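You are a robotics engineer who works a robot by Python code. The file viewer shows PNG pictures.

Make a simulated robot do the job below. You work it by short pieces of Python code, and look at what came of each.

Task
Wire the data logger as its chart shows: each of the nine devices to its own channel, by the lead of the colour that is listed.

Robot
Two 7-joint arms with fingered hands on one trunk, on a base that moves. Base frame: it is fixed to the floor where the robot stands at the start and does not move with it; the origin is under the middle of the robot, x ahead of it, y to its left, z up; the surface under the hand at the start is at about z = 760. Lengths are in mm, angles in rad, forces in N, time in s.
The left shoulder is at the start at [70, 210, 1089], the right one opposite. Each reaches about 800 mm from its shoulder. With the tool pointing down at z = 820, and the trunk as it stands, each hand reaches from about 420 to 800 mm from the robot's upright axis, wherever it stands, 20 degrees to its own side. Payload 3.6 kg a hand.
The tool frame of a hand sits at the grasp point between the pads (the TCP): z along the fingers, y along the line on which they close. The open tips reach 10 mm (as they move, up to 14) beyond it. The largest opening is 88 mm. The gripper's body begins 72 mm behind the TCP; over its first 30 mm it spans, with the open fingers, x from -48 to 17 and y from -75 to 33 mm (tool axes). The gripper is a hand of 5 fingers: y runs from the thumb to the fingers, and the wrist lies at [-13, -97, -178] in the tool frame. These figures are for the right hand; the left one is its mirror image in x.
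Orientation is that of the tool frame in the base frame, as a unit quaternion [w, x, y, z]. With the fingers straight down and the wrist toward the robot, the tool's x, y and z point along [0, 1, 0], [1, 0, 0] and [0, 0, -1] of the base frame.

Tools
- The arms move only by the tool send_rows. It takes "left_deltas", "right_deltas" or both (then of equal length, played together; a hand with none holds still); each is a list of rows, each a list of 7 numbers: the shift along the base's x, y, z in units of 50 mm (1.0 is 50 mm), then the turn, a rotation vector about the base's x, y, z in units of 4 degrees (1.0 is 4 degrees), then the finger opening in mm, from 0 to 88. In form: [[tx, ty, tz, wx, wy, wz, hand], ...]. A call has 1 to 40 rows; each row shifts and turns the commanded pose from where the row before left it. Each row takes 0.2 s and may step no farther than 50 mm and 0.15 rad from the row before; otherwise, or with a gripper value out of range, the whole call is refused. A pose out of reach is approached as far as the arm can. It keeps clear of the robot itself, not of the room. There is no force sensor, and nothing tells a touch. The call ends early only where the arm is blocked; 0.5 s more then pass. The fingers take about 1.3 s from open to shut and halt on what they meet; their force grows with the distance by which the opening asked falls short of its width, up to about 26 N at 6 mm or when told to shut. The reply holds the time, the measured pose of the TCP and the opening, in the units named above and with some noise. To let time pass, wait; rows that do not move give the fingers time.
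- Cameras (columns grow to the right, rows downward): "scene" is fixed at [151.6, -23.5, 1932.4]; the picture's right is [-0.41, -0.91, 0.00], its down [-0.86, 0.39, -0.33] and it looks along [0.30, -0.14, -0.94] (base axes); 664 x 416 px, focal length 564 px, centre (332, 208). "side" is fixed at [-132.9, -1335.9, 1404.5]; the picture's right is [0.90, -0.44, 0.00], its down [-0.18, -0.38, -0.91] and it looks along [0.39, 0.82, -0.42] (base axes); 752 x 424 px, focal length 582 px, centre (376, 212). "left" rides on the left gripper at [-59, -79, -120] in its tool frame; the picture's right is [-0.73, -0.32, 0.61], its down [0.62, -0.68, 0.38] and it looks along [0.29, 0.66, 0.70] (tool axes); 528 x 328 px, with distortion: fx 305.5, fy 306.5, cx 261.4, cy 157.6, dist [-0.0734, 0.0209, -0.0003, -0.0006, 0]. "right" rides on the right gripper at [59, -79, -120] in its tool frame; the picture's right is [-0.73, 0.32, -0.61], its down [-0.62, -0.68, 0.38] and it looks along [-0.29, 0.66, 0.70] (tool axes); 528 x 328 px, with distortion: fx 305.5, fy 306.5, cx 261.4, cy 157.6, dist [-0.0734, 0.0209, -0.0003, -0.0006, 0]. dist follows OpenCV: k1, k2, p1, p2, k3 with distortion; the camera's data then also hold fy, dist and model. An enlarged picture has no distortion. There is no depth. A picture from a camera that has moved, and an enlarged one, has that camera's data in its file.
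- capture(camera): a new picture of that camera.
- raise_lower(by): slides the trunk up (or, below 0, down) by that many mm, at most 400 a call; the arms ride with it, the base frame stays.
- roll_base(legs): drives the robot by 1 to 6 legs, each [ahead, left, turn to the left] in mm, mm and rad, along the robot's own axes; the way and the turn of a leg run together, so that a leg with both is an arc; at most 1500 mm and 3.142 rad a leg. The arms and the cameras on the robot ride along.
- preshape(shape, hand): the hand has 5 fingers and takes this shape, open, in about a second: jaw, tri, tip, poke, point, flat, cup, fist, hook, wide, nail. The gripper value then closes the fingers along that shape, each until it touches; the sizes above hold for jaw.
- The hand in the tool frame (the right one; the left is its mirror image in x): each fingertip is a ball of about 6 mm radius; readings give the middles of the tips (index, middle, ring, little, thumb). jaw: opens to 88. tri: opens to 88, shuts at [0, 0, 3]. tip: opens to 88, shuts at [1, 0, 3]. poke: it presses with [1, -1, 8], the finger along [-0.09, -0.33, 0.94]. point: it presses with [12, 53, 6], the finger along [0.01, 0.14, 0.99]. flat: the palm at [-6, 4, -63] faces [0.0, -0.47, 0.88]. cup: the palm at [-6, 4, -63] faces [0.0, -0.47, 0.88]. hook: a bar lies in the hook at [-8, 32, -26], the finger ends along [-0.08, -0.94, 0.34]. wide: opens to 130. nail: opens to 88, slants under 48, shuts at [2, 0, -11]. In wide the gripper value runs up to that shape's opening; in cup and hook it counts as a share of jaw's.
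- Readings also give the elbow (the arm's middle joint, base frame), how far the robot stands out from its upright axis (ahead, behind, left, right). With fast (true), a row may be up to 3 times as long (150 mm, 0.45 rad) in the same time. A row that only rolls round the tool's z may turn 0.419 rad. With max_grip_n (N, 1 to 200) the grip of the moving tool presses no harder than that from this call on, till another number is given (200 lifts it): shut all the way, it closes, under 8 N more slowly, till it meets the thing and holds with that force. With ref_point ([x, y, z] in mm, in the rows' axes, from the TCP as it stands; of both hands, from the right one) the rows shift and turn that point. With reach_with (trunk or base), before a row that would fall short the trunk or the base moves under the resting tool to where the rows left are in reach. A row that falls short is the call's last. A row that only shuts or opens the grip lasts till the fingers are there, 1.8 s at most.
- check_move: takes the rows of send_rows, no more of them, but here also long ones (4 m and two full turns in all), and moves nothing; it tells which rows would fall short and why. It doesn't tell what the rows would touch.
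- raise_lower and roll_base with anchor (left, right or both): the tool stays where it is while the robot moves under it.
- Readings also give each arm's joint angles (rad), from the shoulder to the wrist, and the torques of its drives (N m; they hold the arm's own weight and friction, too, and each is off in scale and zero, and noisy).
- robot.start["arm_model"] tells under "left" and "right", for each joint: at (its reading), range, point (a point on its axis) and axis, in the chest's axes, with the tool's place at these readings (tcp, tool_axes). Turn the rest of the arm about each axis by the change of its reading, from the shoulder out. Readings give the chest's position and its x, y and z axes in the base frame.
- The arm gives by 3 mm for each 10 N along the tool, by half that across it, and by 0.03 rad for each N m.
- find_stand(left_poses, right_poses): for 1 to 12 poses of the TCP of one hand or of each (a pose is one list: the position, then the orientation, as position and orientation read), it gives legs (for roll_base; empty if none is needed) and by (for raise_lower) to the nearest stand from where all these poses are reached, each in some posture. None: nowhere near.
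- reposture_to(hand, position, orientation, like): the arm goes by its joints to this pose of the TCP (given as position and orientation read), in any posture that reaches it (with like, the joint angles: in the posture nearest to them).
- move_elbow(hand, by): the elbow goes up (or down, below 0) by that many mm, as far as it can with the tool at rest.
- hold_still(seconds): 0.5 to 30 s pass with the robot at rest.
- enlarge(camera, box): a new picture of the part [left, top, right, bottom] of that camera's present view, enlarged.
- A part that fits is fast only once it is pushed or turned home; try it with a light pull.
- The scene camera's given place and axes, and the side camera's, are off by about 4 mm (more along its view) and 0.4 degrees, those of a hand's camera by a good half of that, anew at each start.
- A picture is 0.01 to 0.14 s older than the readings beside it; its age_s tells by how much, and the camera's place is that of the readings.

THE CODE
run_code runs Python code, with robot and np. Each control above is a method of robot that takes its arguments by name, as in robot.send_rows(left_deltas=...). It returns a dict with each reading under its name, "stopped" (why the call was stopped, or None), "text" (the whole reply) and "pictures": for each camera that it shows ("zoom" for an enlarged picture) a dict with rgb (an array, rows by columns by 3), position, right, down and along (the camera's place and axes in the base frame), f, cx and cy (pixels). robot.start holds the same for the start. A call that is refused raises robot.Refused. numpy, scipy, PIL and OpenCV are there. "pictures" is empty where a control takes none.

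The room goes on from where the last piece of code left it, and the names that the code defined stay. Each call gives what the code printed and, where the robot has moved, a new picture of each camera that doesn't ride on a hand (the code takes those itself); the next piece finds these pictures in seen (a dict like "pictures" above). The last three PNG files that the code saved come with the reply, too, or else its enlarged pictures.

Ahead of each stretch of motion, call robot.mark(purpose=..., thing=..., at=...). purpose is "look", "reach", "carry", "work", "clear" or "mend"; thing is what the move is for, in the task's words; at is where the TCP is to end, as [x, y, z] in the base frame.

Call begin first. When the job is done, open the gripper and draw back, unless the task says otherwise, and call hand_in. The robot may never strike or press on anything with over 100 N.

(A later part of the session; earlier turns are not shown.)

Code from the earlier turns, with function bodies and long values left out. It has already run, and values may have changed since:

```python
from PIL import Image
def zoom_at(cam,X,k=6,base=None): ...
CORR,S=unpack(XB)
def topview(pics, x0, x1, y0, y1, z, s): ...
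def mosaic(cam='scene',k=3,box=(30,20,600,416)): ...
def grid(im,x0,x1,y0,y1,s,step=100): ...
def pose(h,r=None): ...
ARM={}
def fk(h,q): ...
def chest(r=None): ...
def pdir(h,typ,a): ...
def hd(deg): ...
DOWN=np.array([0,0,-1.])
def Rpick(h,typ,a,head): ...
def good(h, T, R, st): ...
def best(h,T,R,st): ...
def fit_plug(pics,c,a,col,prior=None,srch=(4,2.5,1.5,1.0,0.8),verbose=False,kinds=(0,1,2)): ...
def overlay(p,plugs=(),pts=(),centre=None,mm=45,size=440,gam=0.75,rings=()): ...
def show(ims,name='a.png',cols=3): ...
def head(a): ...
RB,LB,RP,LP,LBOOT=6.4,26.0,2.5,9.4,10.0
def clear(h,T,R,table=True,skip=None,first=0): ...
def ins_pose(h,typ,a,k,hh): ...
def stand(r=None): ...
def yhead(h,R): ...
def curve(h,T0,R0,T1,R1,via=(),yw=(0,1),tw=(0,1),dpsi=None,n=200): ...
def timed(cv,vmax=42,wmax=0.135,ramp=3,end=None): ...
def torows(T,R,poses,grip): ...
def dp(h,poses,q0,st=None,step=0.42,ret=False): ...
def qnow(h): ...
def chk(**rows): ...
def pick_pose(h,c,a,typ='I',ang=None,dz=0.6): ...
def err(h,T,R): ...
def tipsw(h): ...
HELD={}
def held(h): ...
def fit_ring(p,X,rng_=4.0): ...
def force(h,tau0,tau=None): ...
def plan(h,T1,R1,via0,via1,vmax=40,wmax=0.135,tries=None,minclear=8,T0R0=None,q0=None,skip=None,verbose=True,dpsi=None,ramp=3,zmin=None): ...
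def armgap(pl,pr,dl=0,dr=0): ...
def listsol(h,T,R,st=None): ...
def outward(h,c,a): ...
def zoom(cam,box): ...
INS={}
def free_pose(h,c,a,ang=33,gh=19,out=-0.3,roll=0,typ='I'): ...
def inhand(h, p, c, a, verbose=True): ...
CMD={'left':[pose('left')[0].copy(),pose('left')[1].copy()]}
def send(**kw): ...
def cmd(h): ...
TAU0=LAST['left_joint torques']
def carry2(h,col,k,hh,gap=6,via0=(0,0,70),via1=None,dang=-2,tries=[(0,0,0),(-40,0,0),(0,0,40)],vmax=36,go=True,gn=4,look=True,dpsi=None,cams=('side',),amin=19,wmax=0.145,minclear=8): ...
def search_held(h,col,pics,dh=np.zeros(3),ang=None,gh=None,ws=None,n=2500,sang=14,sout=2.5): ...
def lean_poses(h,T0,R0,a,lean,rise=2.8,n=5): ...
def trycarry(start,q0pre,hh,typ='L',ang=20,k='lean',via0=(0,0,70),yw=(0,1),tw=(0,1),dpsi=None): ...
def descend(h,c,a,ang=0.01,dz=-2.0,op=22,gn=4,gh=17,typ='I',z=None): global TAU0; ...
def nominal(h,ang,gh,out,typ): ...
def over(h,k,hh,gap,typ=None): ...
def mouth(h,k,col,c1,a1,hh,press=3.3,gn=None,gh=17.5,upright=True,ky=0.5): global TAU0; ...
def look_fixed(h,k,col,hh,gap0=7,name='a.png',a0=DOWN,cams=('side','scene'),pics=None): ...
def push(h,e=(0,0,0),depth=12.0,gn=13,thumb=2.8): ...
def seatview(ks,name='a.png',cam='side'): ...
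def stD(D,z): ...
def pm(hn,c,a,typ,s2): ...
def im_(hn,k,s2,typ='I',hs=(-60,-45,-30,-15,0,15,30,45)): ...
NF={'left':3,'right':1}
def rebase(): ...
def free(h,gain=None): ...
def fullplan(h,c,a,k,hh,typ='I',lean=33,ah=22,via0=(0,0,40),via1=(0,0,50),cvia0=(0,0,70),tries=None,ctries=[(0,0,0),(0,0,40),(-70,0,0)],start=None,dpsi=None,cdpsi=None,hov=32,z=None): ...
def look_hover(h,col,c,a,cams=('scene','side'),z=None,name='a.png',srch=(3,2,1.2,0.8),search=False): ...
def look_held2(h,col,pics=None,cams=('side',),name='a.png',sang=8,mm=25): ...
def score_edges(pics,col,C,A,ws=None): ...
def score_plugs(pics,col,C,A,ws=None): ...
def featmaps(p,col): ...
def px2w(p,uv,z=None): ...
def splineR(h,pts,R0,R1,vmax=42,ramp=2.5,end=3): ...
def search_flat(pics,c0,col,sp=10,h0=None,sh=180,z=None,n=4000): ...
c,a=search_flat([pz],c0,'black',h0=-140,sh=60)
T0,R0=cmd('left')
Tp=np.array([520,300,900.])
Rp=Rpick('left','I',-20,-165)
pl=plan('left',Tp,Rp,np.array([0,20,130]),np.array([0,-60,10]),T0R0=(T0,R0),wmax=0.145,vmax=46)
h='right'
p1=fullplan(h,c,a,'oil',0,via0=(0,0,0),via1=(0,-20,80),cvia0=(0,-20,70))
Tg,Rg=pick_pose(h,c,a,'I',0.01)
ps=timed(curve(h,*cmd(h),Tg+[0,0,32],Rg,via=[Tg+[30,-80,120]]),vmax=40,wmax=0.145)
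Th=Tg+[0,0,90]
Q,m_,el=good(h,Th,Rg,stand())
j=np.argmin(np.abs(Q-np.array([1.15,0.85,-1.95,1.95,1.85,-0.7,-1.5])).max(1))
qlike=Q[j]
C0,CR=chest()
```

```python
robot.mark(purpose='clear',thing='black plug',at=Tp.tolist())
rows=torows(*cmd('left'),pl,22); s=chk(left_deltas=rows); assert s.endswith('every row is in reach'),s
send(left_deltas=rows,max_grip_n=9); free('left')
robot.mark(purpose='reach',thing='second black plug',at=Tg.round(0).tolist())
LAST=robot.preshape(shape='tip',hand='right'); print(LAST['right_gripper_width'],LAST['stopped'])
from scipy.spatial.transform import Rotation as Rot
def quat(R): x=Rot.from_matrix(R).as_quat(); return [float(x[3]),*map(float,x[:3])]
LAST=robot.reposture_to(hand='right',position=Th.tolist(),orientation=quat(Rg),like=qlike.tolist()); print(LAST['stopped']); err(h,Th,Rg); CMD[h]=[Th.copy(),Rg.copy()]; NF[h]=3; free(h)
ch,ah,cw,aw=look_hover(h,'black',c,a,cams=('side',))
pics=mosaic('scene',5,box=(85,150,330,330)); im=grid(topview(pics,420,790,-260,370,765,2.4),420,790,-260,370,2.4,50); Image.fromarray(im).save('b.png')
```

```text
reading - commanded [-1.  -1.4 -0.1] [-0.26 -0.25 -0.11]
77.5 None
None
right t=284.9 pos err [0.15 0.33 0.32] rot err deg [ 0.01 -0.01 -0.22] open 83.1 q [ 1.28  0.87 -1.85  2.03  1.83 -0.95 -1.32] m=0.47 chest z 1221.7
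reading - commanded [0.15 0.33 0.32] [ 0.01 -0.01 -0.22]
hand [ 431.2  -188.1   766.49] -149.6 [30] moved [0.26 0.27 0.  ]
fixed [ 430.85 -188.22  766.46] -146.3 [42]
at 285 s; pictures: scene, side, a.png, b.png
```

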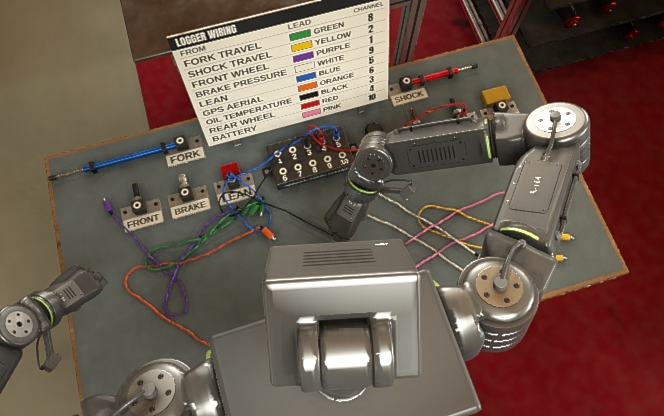

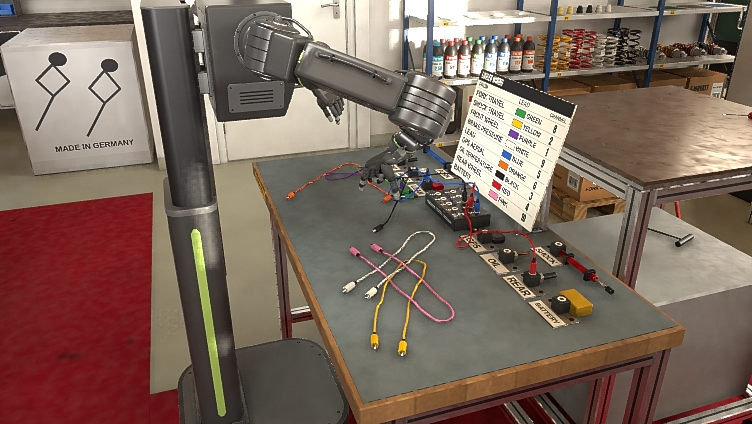

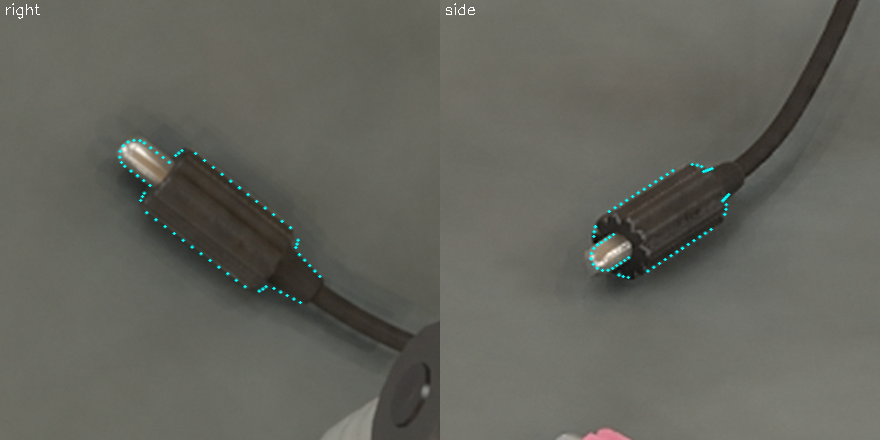

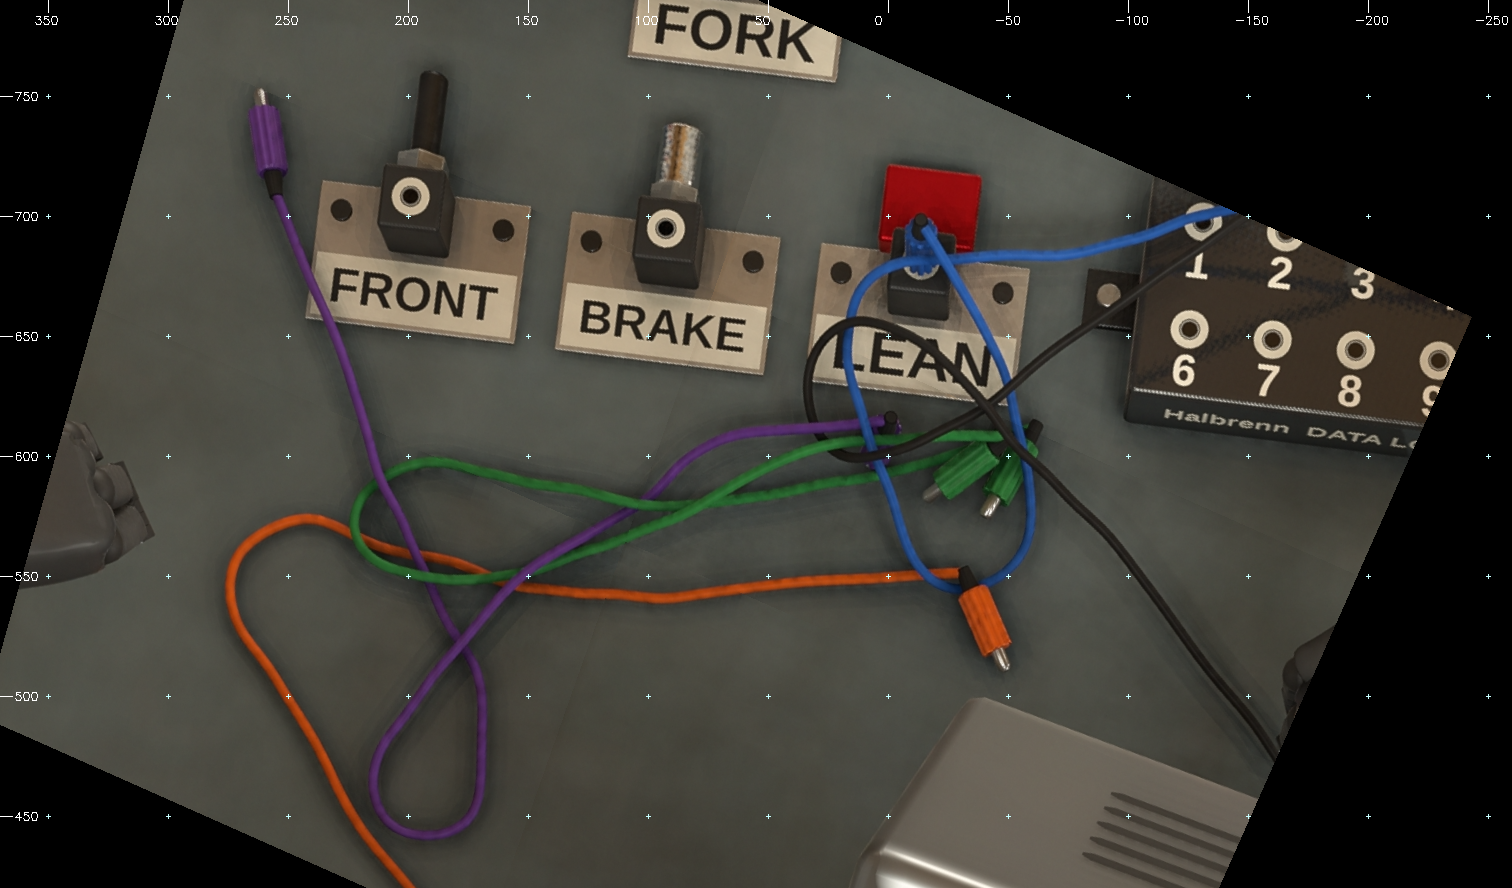

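```python
c=(ch+cw)/2; a=hd(-148)
def lean(h,col,k,a,deg=32,rise=1.2,look=True,cams=('side',),n=5):
    T0,R0=cmd(h); lp=lean_poses(h,T0,R0,a,deg,rise=rise,n=n); rows=torows(T0,R0,lp,0); s=chk(**{h+'_deltas':rows}); assert s.endswith('every row is in reach'),s
    typ='I' if np.sign(HELD[h][1][0])==np.sign(pdir(h,'I',10)[0][0]) else 'L'; f=np.array(LAST[h+'_fingertips']); gh=LB/2+(HELD[h][0]-(f[0]+f[4])/2)@HELD[h][1]
    robot.mark(purpose='carry',thing='%s plug to %s'%(col,('channel '+k) if k.isdigit() else k.upper()),at=(S[k]+[0,0,18]).round(0).tolist())
    send(**{h+'_deltas':rows}); err(h,*lp[-1]); print('F',force(h,TAU0),LAST[h+'_fingertips'][0],LAST[h+'_fingertips'][4]); nominal(h,deg-7,gh,0.5,typ)
    if look: return look_held2(h,col,cams=cams)
descend(h,c,a,op=22,gh=18)
cw,aw,out=lean(h,'black','oil',a,31)
pa=zoom('side',[380,160,470,211]); Image.fromarray(pa['rgb']).save('b.png')
```

```text
right t=287.5 pos err [-0.75  0.9   1.51] rot err deg [-0.06  0.21  0.16] open 2.7 q [ 1.09  0.75 -1.89  1.77  1.8  -0.84 -1.49] m=0.58 chest z 1227.2
F [ 1.19 -0.45 -7.69] [0.0, 11.7, 5.4] [-0.9, -11.8, 4.3]
right t=289.1 pos err [0.33 1.91 2.16] rot err deg [ 0.05  0.03 -0.08] open 6.7 q [ 1.12  0.43 -1.95  1.33  2.09 -1.27 -1.36] m=0.14 chest z 1229.3
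F [-0.56 -2.12 -1.78] [-0.2, 10.4, 3.4] [0.0, -10.7, 3.6]
in hand: outward -1.9, pinch above front 18.2, angle 19.9, tips apart 21.1, reading error [-0.17  0.18 -0.39]
[25.4  4.1 17.8 -0.   1.7] [24] pitch 11.1
at 289 s; pictures: scene, side, a.png, b.png
```

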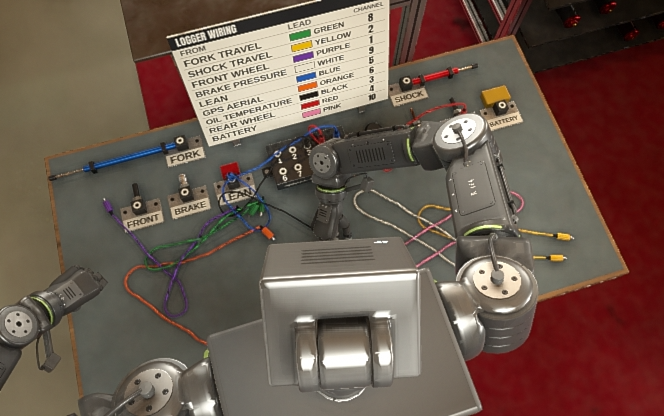

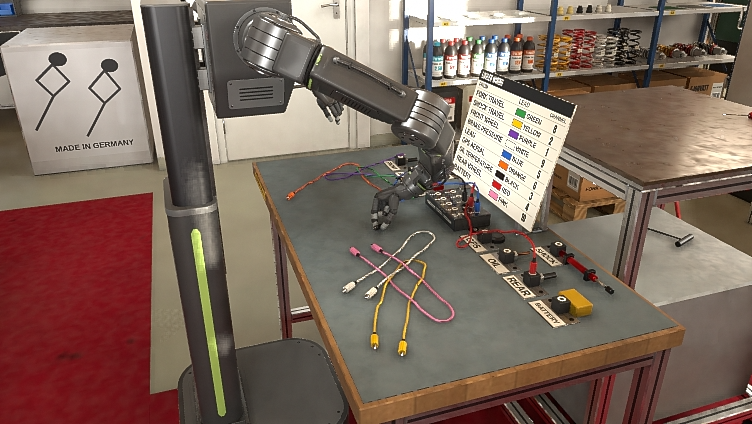

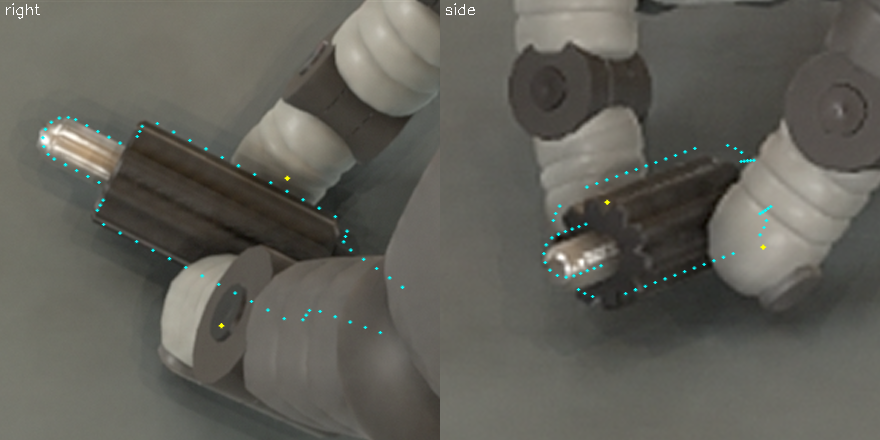

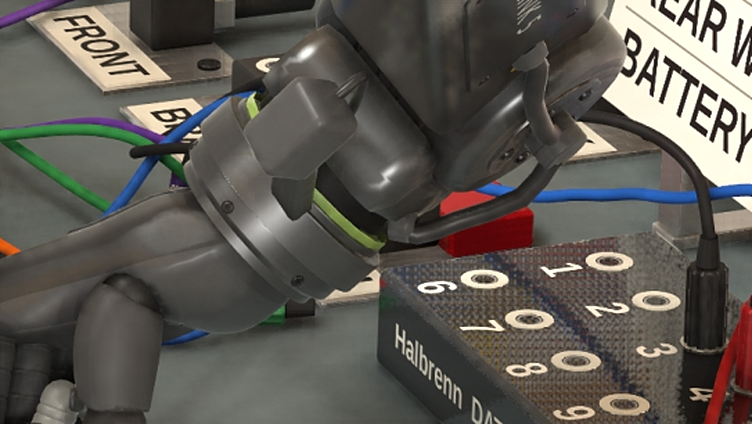

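```python
nominal(h,20,18.2,0,'I')
r=carry2(h,'black','oil',-20,gap=7,via0=(5,-30,70),via1=(-75,0,18),dang=0,amin=21,vmax=38,tries=[(0,0,0),(-40,-40,0),(0,0,30)],gn=4,cams=('side','scene'),minclear=5)
if isinstance(r,tuple): c1,a1=r
```

```text
right rows 17 dp (0.3, 2.74) clear (26.6, 'table', 7, 0) (0, 0, 0) (0, 1)
every row is in reach end clear (11.2, 'dev', 0)
right t=292.9 pos err [-1.41 -1.2  -0.14] rot err deg [-0.14 -0.03  0.05] open 5.3 q [-0.13  0.78 -0.2   1.53  2.3  -0.31 -2.98] m=0.02 chest z 1226.8
reading - commanded [-1.41 -1.2  -0.14] [-0.14 -0.03  0.05]
[0.6, 5.3, 3.1] [2.4, -7.5, 1.5]
in hand: outward -0.1, pinch above front 14.8, angle 24.8, tips apart 13.0, reading error [1.98 0.12 0.08]
search [23.7 -0.  15.1  1.5  1. ] ring (array([ 0.14, -0.22]), 0.92) [20, 9] tip - socket [ 0.13 -2.    9.37] tilt 3.9 [ 0.06 -0.03 -1.  ] skew -0.0
at 293 s; pictures: scene, side, a.png
```

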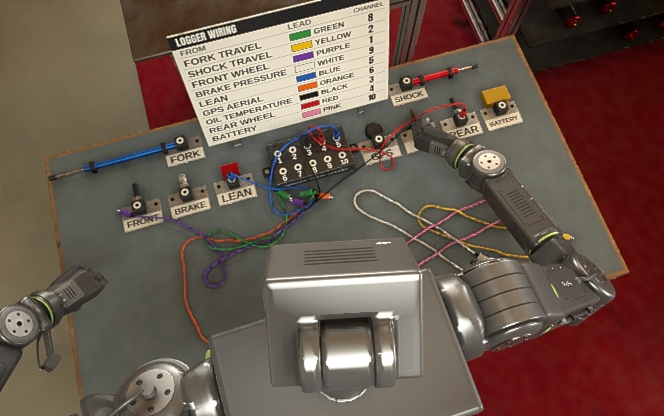

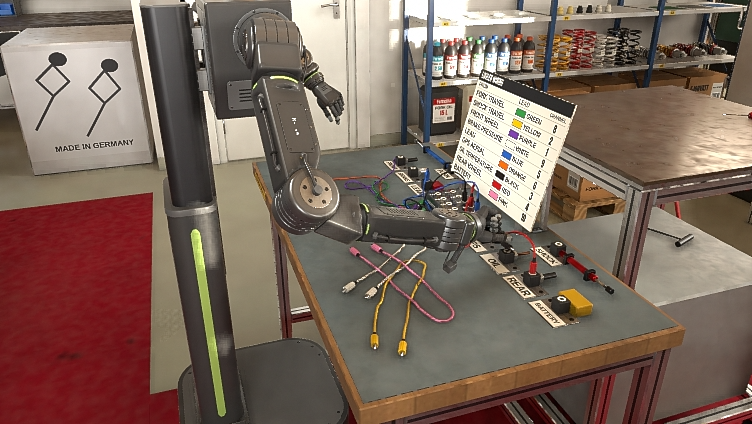

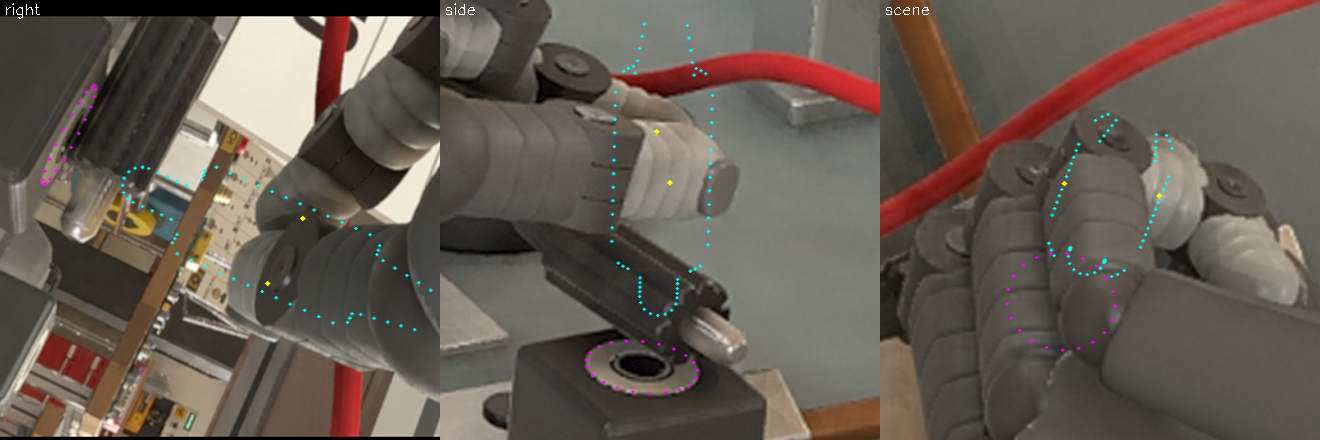

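```python
pics=mosaic('scene',6,box=(170,115,430,300)); im=grid(topview(pics,420,720,-480,160,770,2.4),420,720,-480,160,2.4,50); Image.fromarray(im).save('a.png')
X=np.array([560,-150,780.]); pa=zoom_at('scene',X,7); pb=zoom_at('side',X,8)
show([overlay(p,[],centre=X,mm=75,size=740,gam=0.7) for p in (pa,pb)],'b.png')
```

```text
at 293 s; pictures: a.png, b.png
```

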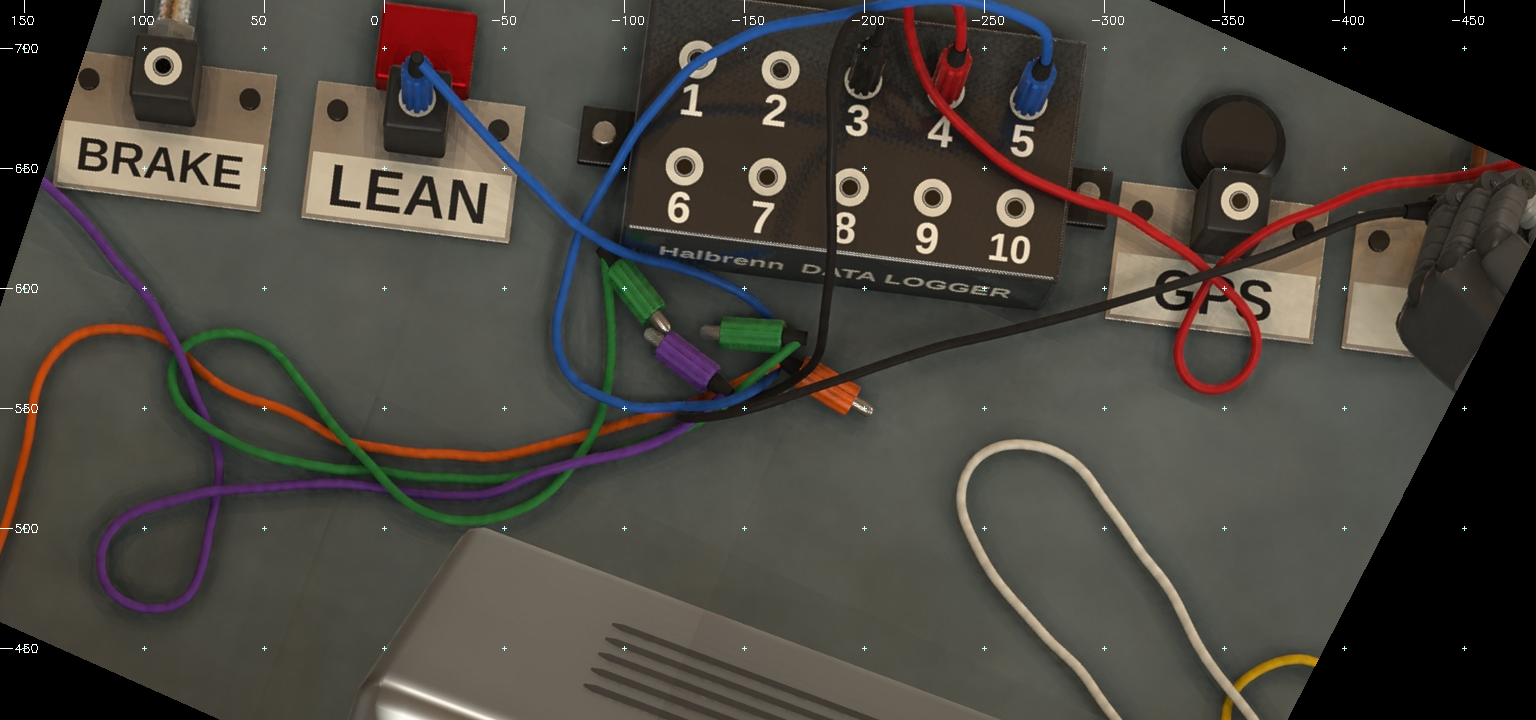

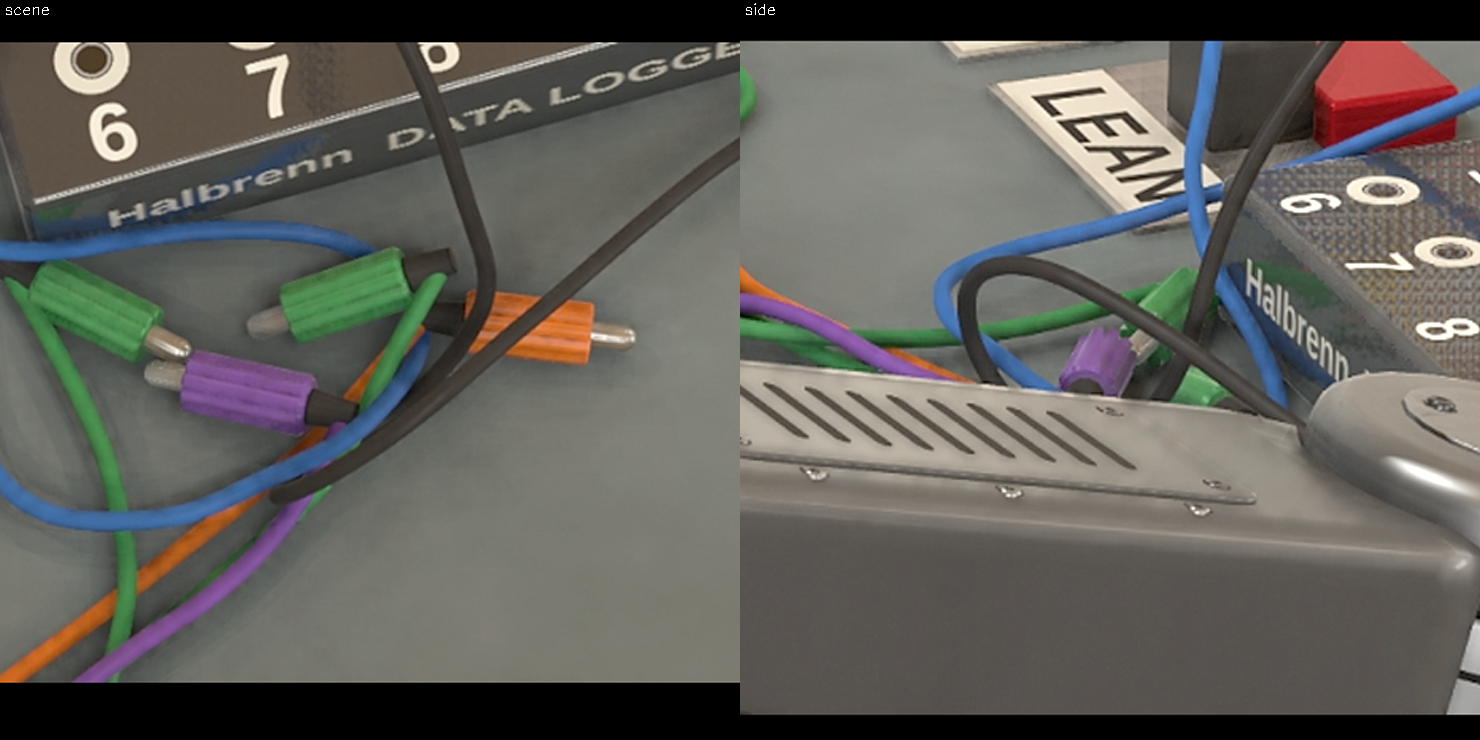

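```python
c0=S['oil']+[2,3,9]; pics=[zoom_at(h,c0,2.5),zoom_at('side',c0,8)]; rr=fit_ring(pics[0],S['oil'],4); print(rr)
rs=np.random.default_rng(0); n=6000; X=np.c_[c0+rs.normal(size=(n,3))*[5,5,3],rs.normal(size=n)*15-80,rs.normal(size=n)*10]; sd=np.array([5,5,3,15,10.])
for it in range(5):
    A=np.c_[np.cos(np.radians(X[:,3]))*np.cos(np.radians(X[:,4])),np.sin(np.radians(X[:,3]))*np.cos(np.radians(X[:,4])),np.sin(np.radians(X[:,4]))]; sc=score_plugs(pics,'black',X[:,:3],A); top=np.argsort(-sc)[:40]; c,a=X[top[0],:3].copy(),A[top[0]].copy(); X=X[top[rs.integers(0,40,n)]]+rs.normal(size=(n,5))*sd*0.3*0.55**it
c,a,info=fit_plug(pics,c,a,'black',srch=(2,1.5,1.2,0.8)); print(c,c-S['oil'],head(a),np.degrees(np.arcsin(a[2])),info)
show([overlay(p,[(c,a)],mm=38,size=600,rings=[S['oil']],gam=0.6) for p in pics],'a.png')
for typ in 'IL': print(typ,[round(best(h,*free_pose(h,c,a,ang=ang,gh=17,out=0,typ=typ),stand()),2) for ang in (0,15,30,45)])
```

```text
(array([ 0.1 , -0.26]), 0.91)
[ 622.59 -440.35  793.93] [ 6.22 10.3   6.26] -90.77861173916837 0.38344215849311036 [46, 28]
I [-1, -1, -1, -1]
L [np.float64(0.9), np.float64(0.65), np.float64(0.39), np.float64(0.45)]
at 293 s; pictures: a.png
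```

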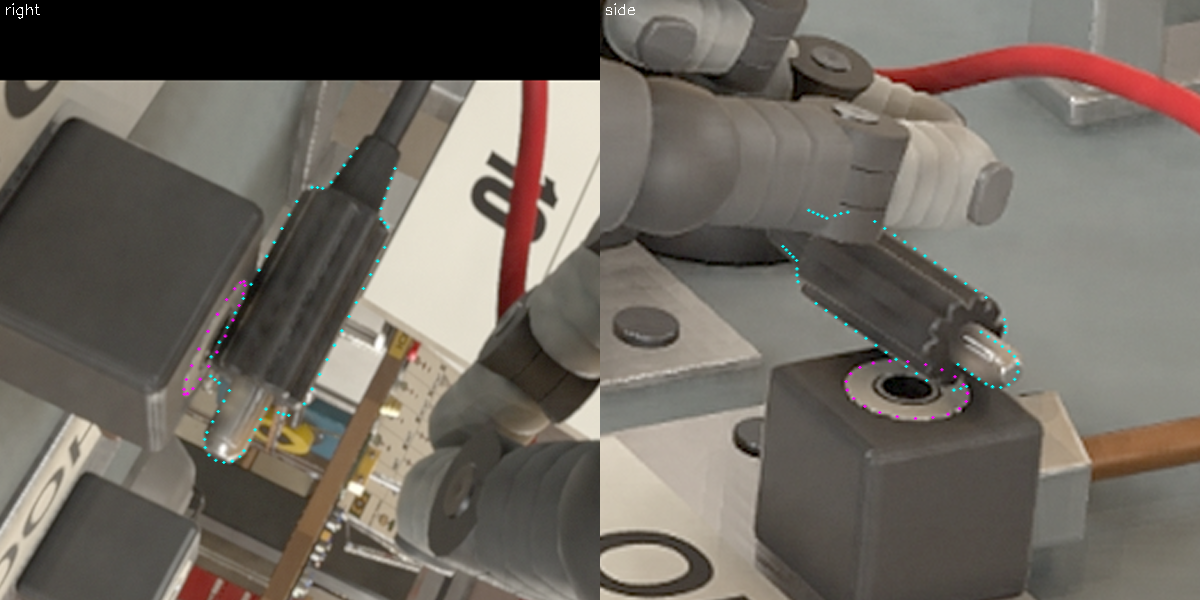

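```python
Tg,Rg=free_pose(h,c,a*[1,1,0],ang=28,gh=18.5,out=-0.3,typ='L'); Th=Tg+[-2,3,22]
p1=plan(h,Th,Rg,np.array([-8,0,2]),np.array([-8,0,2]),T0R0=cmd(h),wmax=0.145,tries=[(0,0,0),(-25,0,0)],minclear=3,ramp=2)
r=dp(h,p1+[(Tg,Rg)],qnow(h),ret=True); print(r[1][-1].round(2)); ql=r[1][-1,:7]
print(chk(right_deltas=torows(*cmd(h),p1+[(Tg,Rg)],0)))
for hh in (-20,0,20):
    Tv,Rv=ins_pose(h,'L',20,'oil',hh); Tv=Tv+[0,0,16]
    p2=plan(h,Tv,Rv,np.array([-10,0,45]),-hd(hh)*25+[0,0,20],T0R0=(Tg,Rg),q0=ql,wmax=0.145,tries=[(0,0,0),(-30,0,10)],minclear=3)
    if p2: print(hh,chk(right_deltas=torows(*cmd(h),(p1+[(Tg,Rg)]+p2)[:40],0)),clear(h,Tv-[0,0,16],Rv))
```

```text
right rows 13 dp (0.32, 2.85) clear (23.0, 'dev', 7, 10) (0, 0, 0) (0.15, 1)
[   0.15   -0.03    0.21    1.65   -0.25   -1.03   -0.46  251.69 -265.6   924.31    0.38]
every row is in reach
right rows 22 dp (0.26, 3.38) clear (18.4, 'dev', 7, 0) (0, 0, 0) (0.15, 1)
-20 every row is in reach (9.2, 'dev', 7)
right rows 19 dp (0.18, 3.53) clear (18.6, 'dev', 7, 0) (0, 0, 0) (0, 1)
0 every row is in reach (9.2, 'dev', 7)
right rows 19 dp (0.29, 1.97) clear (18.1, 'dev', 7, 0) (0, 0, 0) (0.15, 1)
20 every row is in reach (9.2, 'dev', 7)
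at 293 s; pictures: scene, side
```

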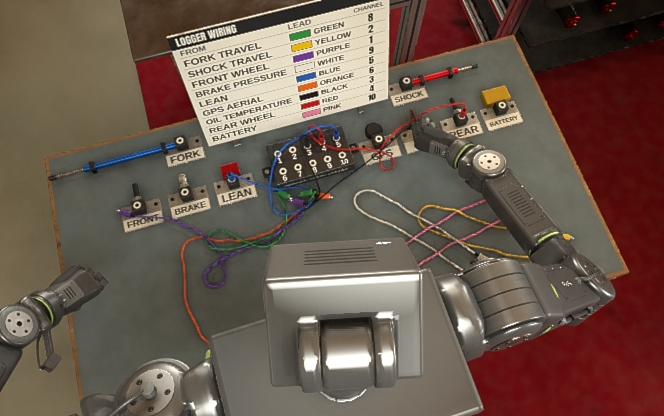

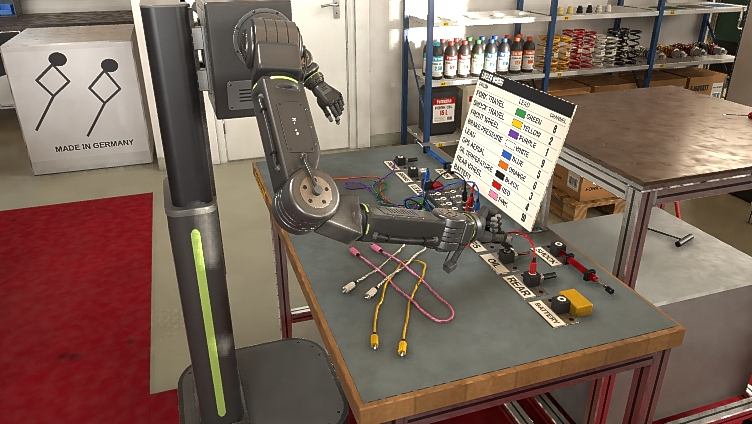

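```python
robot.mark(purpose='mend',thing='second black plug (pick it off the OIL block)',at=Tg.round(0).tolist())
send(right_deltas=torows(*cmd(h),p1,[0]*(len(p1)-3)+[20]*3),max_grip_n=9); err(h,Th,Rg); free(h)
pics=[zoom_at(h,c,2.5),zoom_at('side',c,8),zoom_at('scene',c,6)]; pics[0]['dpos']=(CMD[h][0]-pose(h)[0])*0.8
c6,a6,info=fit_plug(pics[:2],c,a,'black',srch=(2,1.5,1.2,0.8)); print(c6,head(a6),a6[2],info,c6-c)
show([overlay(p,[(c6,a6)],mm=45,size=480,pts=tipsw(h),gam=0.6) for p in pics],'a.png')
```

```text
right t=297.2 pos err [-0.48 -1.11 -1.17] rot err deg [-0.07  0.08  0.09] open 18.9 q [ 0.12  0.2   0.01  1.72 -0.17 -1.14 -0.21] m=0.27 chest z 1226.7
reading - commanded [-0.48 -1.11 -1.17] [-0.07  0.08  0.09]
[ 621.62 -440.34  794.61] -92.05880052725043 0.0042163139446186795 [23, 28] [-0.97  0.    0.68]
at 297 s; pictures: scene, side, a.png
```

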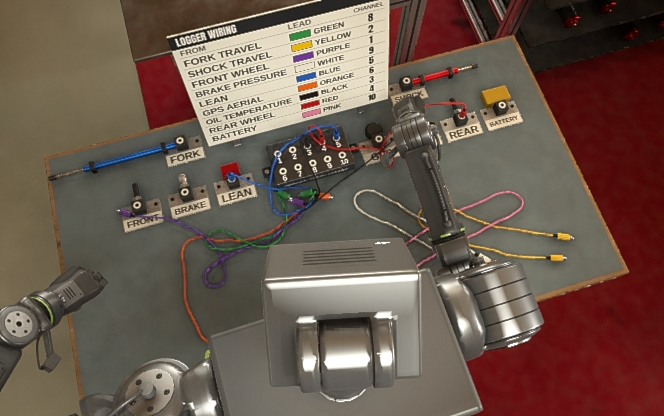

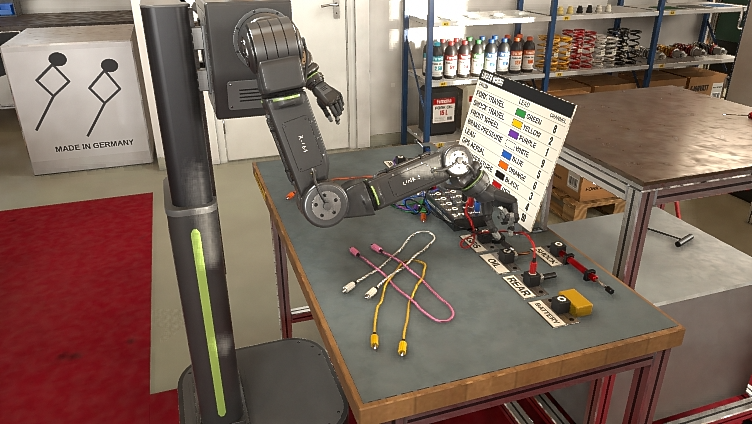

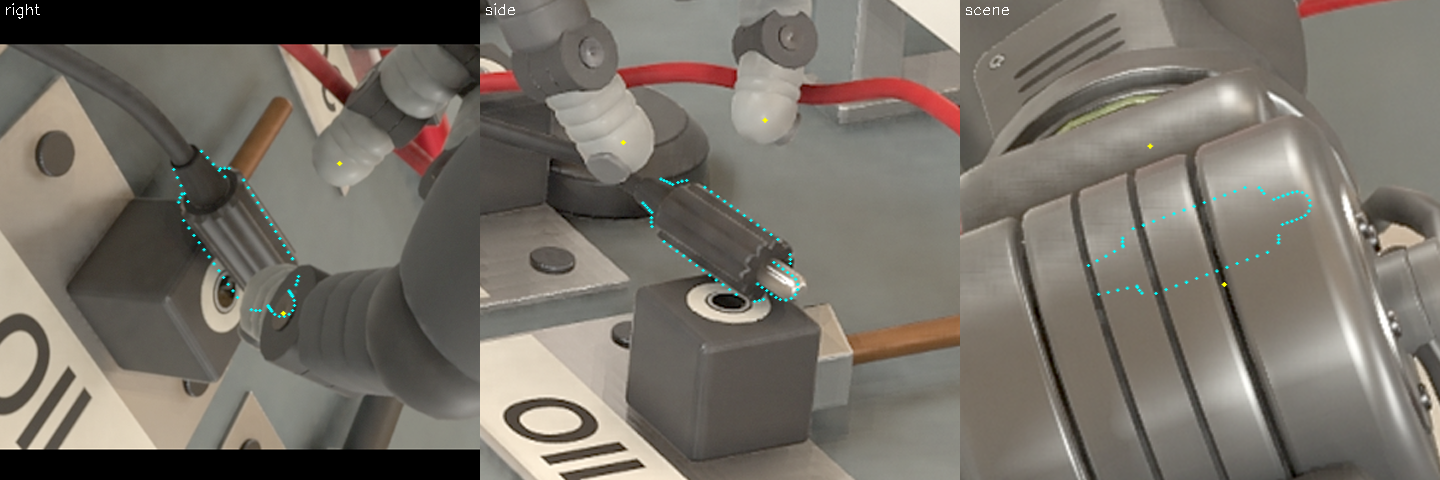

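```python
cc=(c+c6)/2; cc[2]=794.0; aa=hd(-91.3)
Tg,Rg=free_pose(h,cc,aa,ang=28,gh=19,out=-0.6,typ='L'); T0,R0=cmd(h)
ps=timed(curve(h,T0,R0,Tg,Rg,via=[Tg+[0,1,12]]),vmax=13,ramp=1.6,end=3); TAU0=LAST[h+'_joint torques']
send(right_deltas=torows(T0,R0,ps,20)+[[0,0,0,0,0,0,0]],max_grip_n=4); err(h,Tg,Rg); print('F',force(h,TAU0),LAST[h+'_fingertips'][0],LAST[h+'_fingertips'][4])
nominal(h,28,19,-0.3,'L')
pics=[zoom_at(h,cc,3),zoom_at('side',cc,8)]; pics[0]['dpos']=(CMD[h][0]-pose(h)[0])*0.8
c6,a6,info=fit_plug(pics,cc,aa,'black',prior=lambda c2,a2:list((a2-aa)/0.1),srch=(2.5,1.5,1.2,0.8)); print(c6,head(a6),a6[2],info,'tips',np.mean(tipsw(h),0)+pics[0]['dpos']); _=inhand(h,pics[0],c6,a6)
show([overlay(p,[(c6,a6)],mm=25,size=480,pts=tipsw(h),gam=0.6) for p in pics],'a.png')
```

```text
right t=299.8 pos err [0.73 1.39 1.56] rot err deg [ 0.26 -0.02  0.22] open 11.0 q [ 0.12  0.24 -0.04  1.65 -0.16 -1.07 -0.13] m=0.34 chest z 1228.4
F [-0.86  0.08  0.41] [1.2, 8.8, 3.1] [-0.3, -12.2, 2.8]
[ 620.37 -440.5   794.83] -90.5740639737946 0.002412555777240797 [15, 28] tips [ 620.4  -433.85  794.13]
in hand: outward -0.7, pinch above front 19.6, angle 27.6, tips apart 21.1, reading error [-0.54 -1.17 -1.29]
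at 300 s; pictures: scene, side, a.png
```

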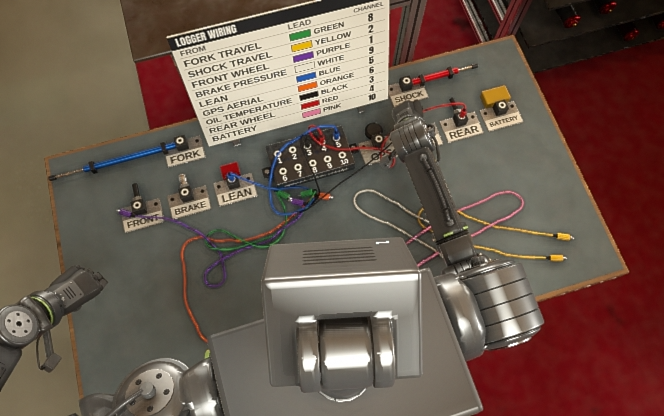

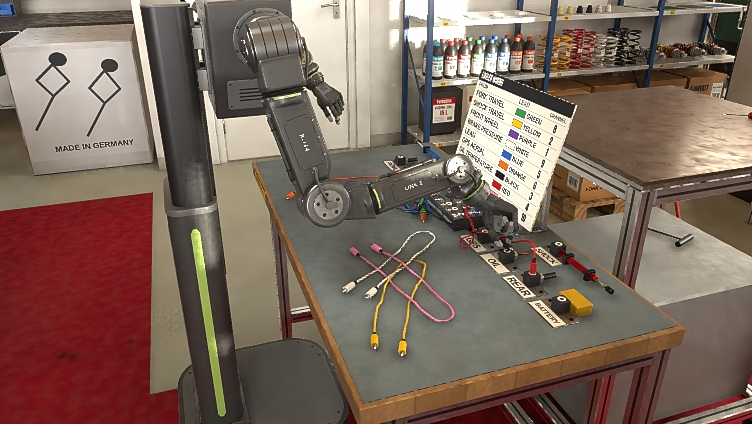

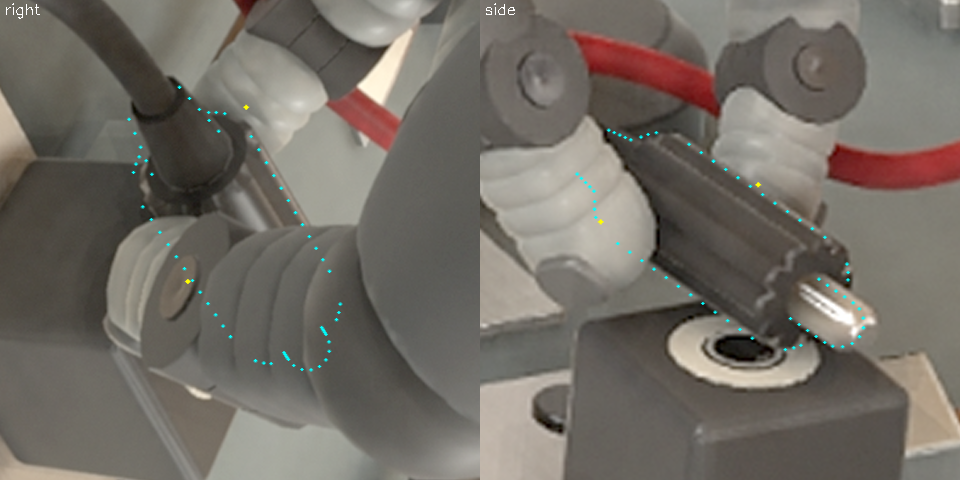

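```python
nominal(h,27.6,19.4,-0.5,'L')
def look_fx(h,col,k,name='a.png',cams=('side','scene'),sang=12,mm=28):
    c,a=held(h); pics=[zoom_at(cm,c+a*6,8 if cm=='side' else 6) for cm in cams]+[zoom_at(h,c,3)]; T,R=pose(h); dh=(CMD[h][0]-T)*0.7; pics[-1]['dpos']=dh
    c,a,X=search_held(h,col,pics,dh,ws=[1,0.6,0.5][:len(cams)]+[0.5],sang=sang,sout=1.8); c0,a0=c.copy(),a.copy(); f=np.array(LAST[h+'_fingertips']); m=T+dh+R@((f[0]+f[4])/2); y=R[:,1]; pics[-1]['w']=0.3
    def pr(c2,a2):
        G=c2-a2*((c2-m)@a2); return [((G-m)@y)/1.2,(a2@y)/0.15,*((c2-c0)/2.5),*((a2-a0)/0.15)]
    c1,a1,info=fit_plug(pics,c,a,col,prior=pr,srch=(2,1.5,1.2,0.8)); HELD[h]=(R.T@(c1-T),R.T@a1); INS.update(pics=pics); outward(h,c1-dh,a1)
    print('search',X.round(1),info,'tip - socket',c1+a1*(LB/2+LP)-S[k],'tilt %.1f'%np.degrees(np.arccos(-a1[2])),a1,'skew %.1f'%np.degrees(np.arcsin(HELD[h][1][1])))
    show([overlay(p,[(c1,a1)],pts=[t+dh for t in tipsw(h)],mm=mm,centre=c1+a1*6,rings=[S[k]],size=460,gam=0.6) for p in pics],name); return c1,a1
r=carry2(h,'black','oil',-15,gap=7,via0=(-25,8,50),via1=(-55,10,12),dang=-7,amin=14,tries=[(0,0,0),(-20,0,10)],gn=4,look=False,minclear=3)
c1,a1=look_fx(h,'black','oil')
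```

```text
right rows 21 dp (0.34, 2.88) clear (21.7, 'dev', 0, 0) (0, 0, 0) (0.15, 1)
every row is in reach end clear (12.5, 'dev', 7)
right t=306.0 pos err [-0.74  0.65  1.19] rot err deg [ 0.   -0.06  0.05] open 10.7 q [ 0.04  0.48 -0.48  1.58 -0.89 -1.23  3.  ] m=0.00 chest z 1228.0
reading - commanded [-0.74  0.65  1.19] [ 0.   -0.06  0.05]
[1.2, 8.8, 3.1] [-0.3, -12.2, 2.8]
plug outward of tips -1.8, pinch above front 20.0, tips apart 21.1
search [20.4  9.7 20.4 -1.3 -0.4] [31, 23, 8] tip - socket [-2.63 -4.08  7.36] tilt 11.4 [-0.02 -0.2  -0.98] skew 11.3
at 306 s; pictures: scene, side, a.png
```

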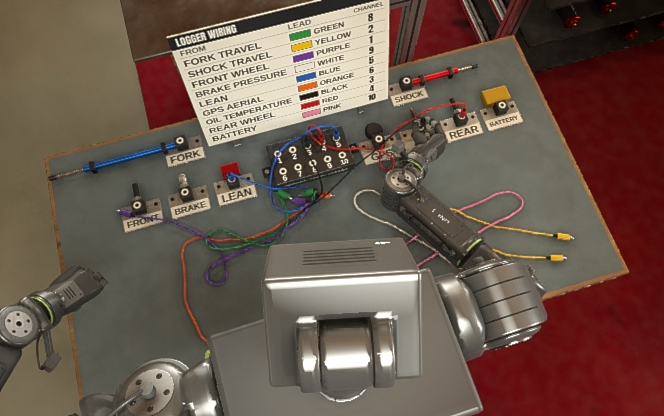

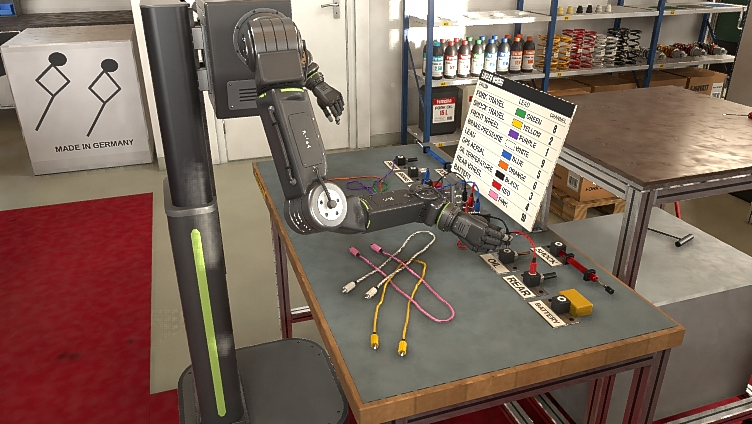

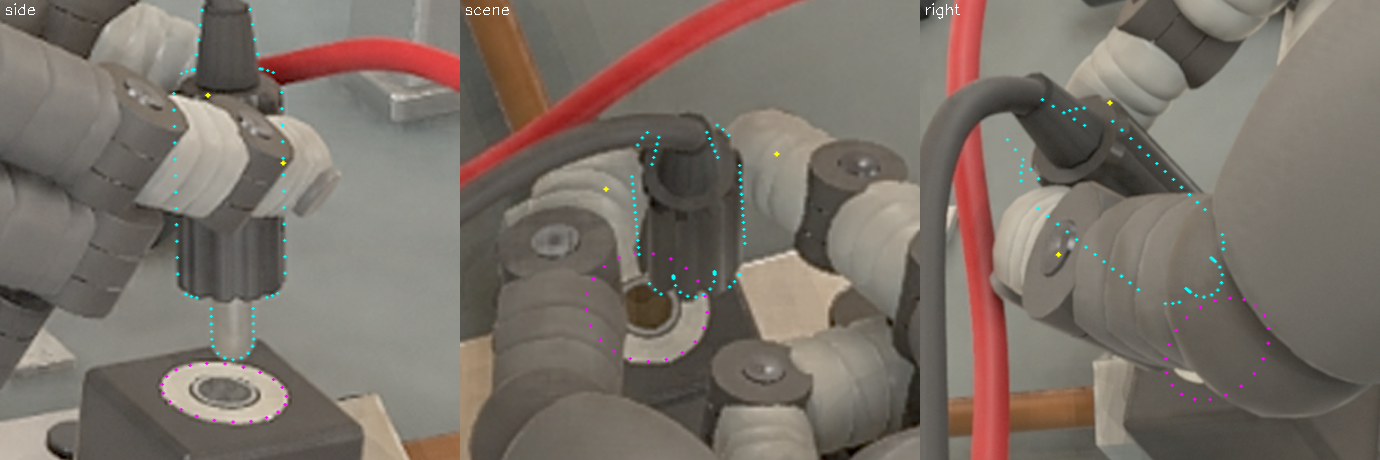

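```python
hh=-15; d=hd(hh); y=np.cross([0,0,1],d)
mouth(h,'oil','black',c1+[0.1,-0.2,0],a1,hh,ky=0.8,gh=20,press=3.6)
c2,a2=look_fixed(h,'oil','black',hh)
```

```text
moved [  2.29  -0.67 -12.51] F [-3.52  3.36 -0.23] [1.4, 6.8, 3.7] [1.8, -11.9, 2.0]
[32, 23] gap 7.0 tip off (d,left) -1.3 -2.7 lean (d,left) deg [-5.2  7.2]
plug outward of tips -6.3, pinch above front 18.2, tips apart 18.8
at 308 s; pictures: scene, side, a.png
```

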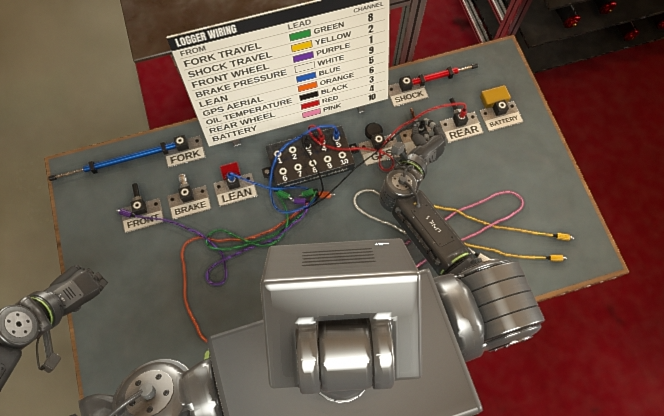

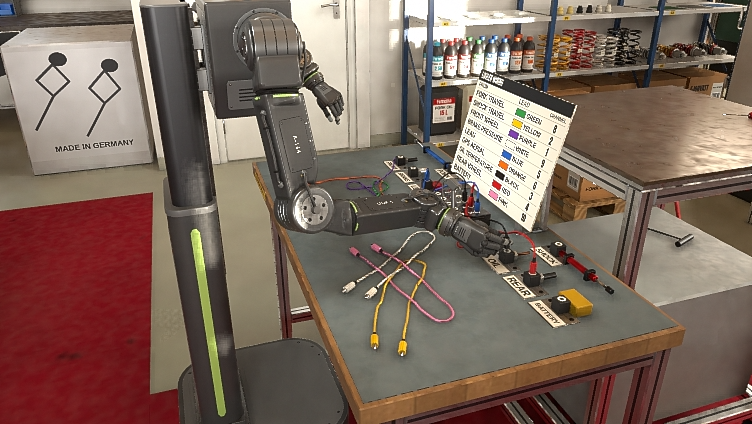

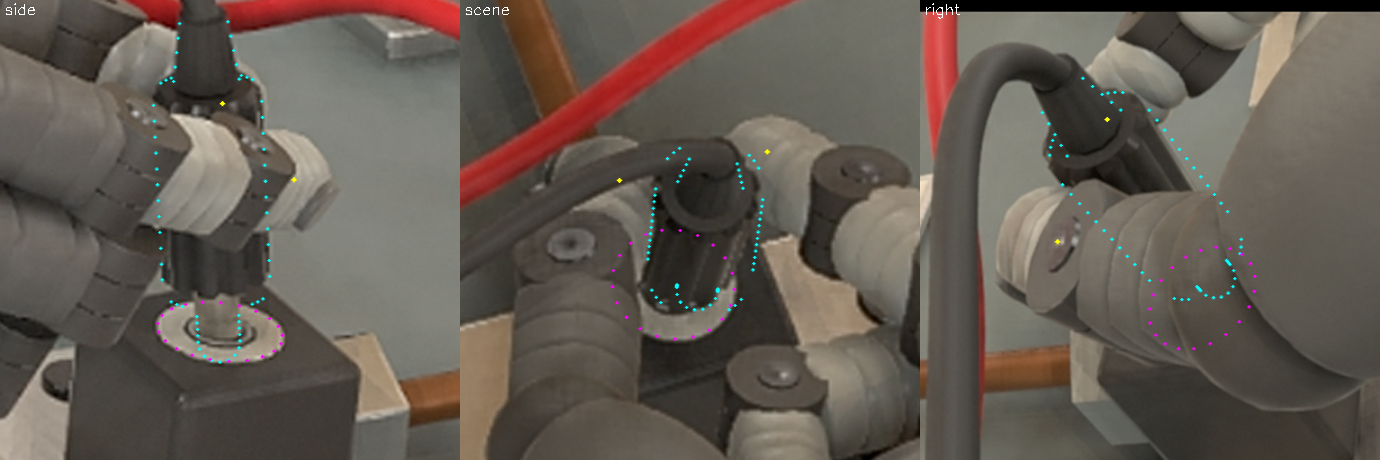

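```python
def look_fixed(h,k,col,hh,gap0=7,name='a.png',a0=DOWN,cams=('side','scene'),pics=None,tight=0.35):
    X=S[k]+[0,0,14]; pics=pics or [zoom_at(cm,X,8 if cm=='side' else 6) for cm in cams]+[zoom_at(h,X,3)]; nf=len(cams); rs=np.random.default_rng(0); n=2000
    mu=np.array([0,0,gap0,a0[0],a0[1]]); sd=np.array([tight,tight,2.2,0.09,0.09]); Xs=mu+rs.normal(size=(n,5))*sd
    for it in range(4):
        A=np.c_[Xs[:,3:5],-np.sqrt(1-np.minimum(0.9,(Xs[:,3:5]**2).sum(1)))]; C=S[k]+np.c_[Xs[:,:2],0*Xs[:,0]]-A*(Xs[:,2:3]+LB/2)
        sc=score_plugs(pics[:nf],col,C,A)-0.7*(((Xs-mu)/sd)**2).sum(1); top=np.argsort(-sc)[:25]; c,a=C[top[0]].copy(),A[top[0]].copy(); Xs=Xs[top[rs.integers(0,25,n)]]+rs.normal(size=(n,5))*sd*0.35*0.55**it
    ci,ai=c.copy(),a.copy()
    def pr(c2,a2):
        t=c2+a2*((S[k][2]-c2[2])/a2[2]); return list((t-S[k])[:2]/(tight*0.6))+list((a2-ai)/0.1)
    c2,a2,info=fit_plug(pics[:nf],c,a,col,prior=pr,srch=(1.5,1.2,0.8)); d=hd(hh); y=np.cross([0,0,1],d); F=c2+a2*LB/2-S[k]; tp=c2+a2*(LB/2+LP-2.5)-S[k]
    print(info,'gap %.1f'%F[2],'tip off (d,left) %.1f %.1f'%(tp@d,tp@y),'lean (d,left) deg',np.degrees([-a2@d,-a2@y]).round(1)); outward(h,c2,a2); INS.update(gap=F[2],c=c2,a=a2,pics=pics)
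    show([overlay(p,[(c2,a2)],pts=tipsw(h),centre=X,mm=28,rings=[S[k]],size=460,gam=0.6) for p in pics],name); return c2,a2
c2,a2=look_fixed(h,'oil','black',hh,pics=INS['pics'])
```

```text
[16, 21] gap 4.7 tip off (d,left) -0.1 0.3 lean (d,left) deg [0.4 6. ]
plug outward of tips -2.7, pinch above front 20.7, tips apart 18.8
at 308 s; pictures: a.png
```

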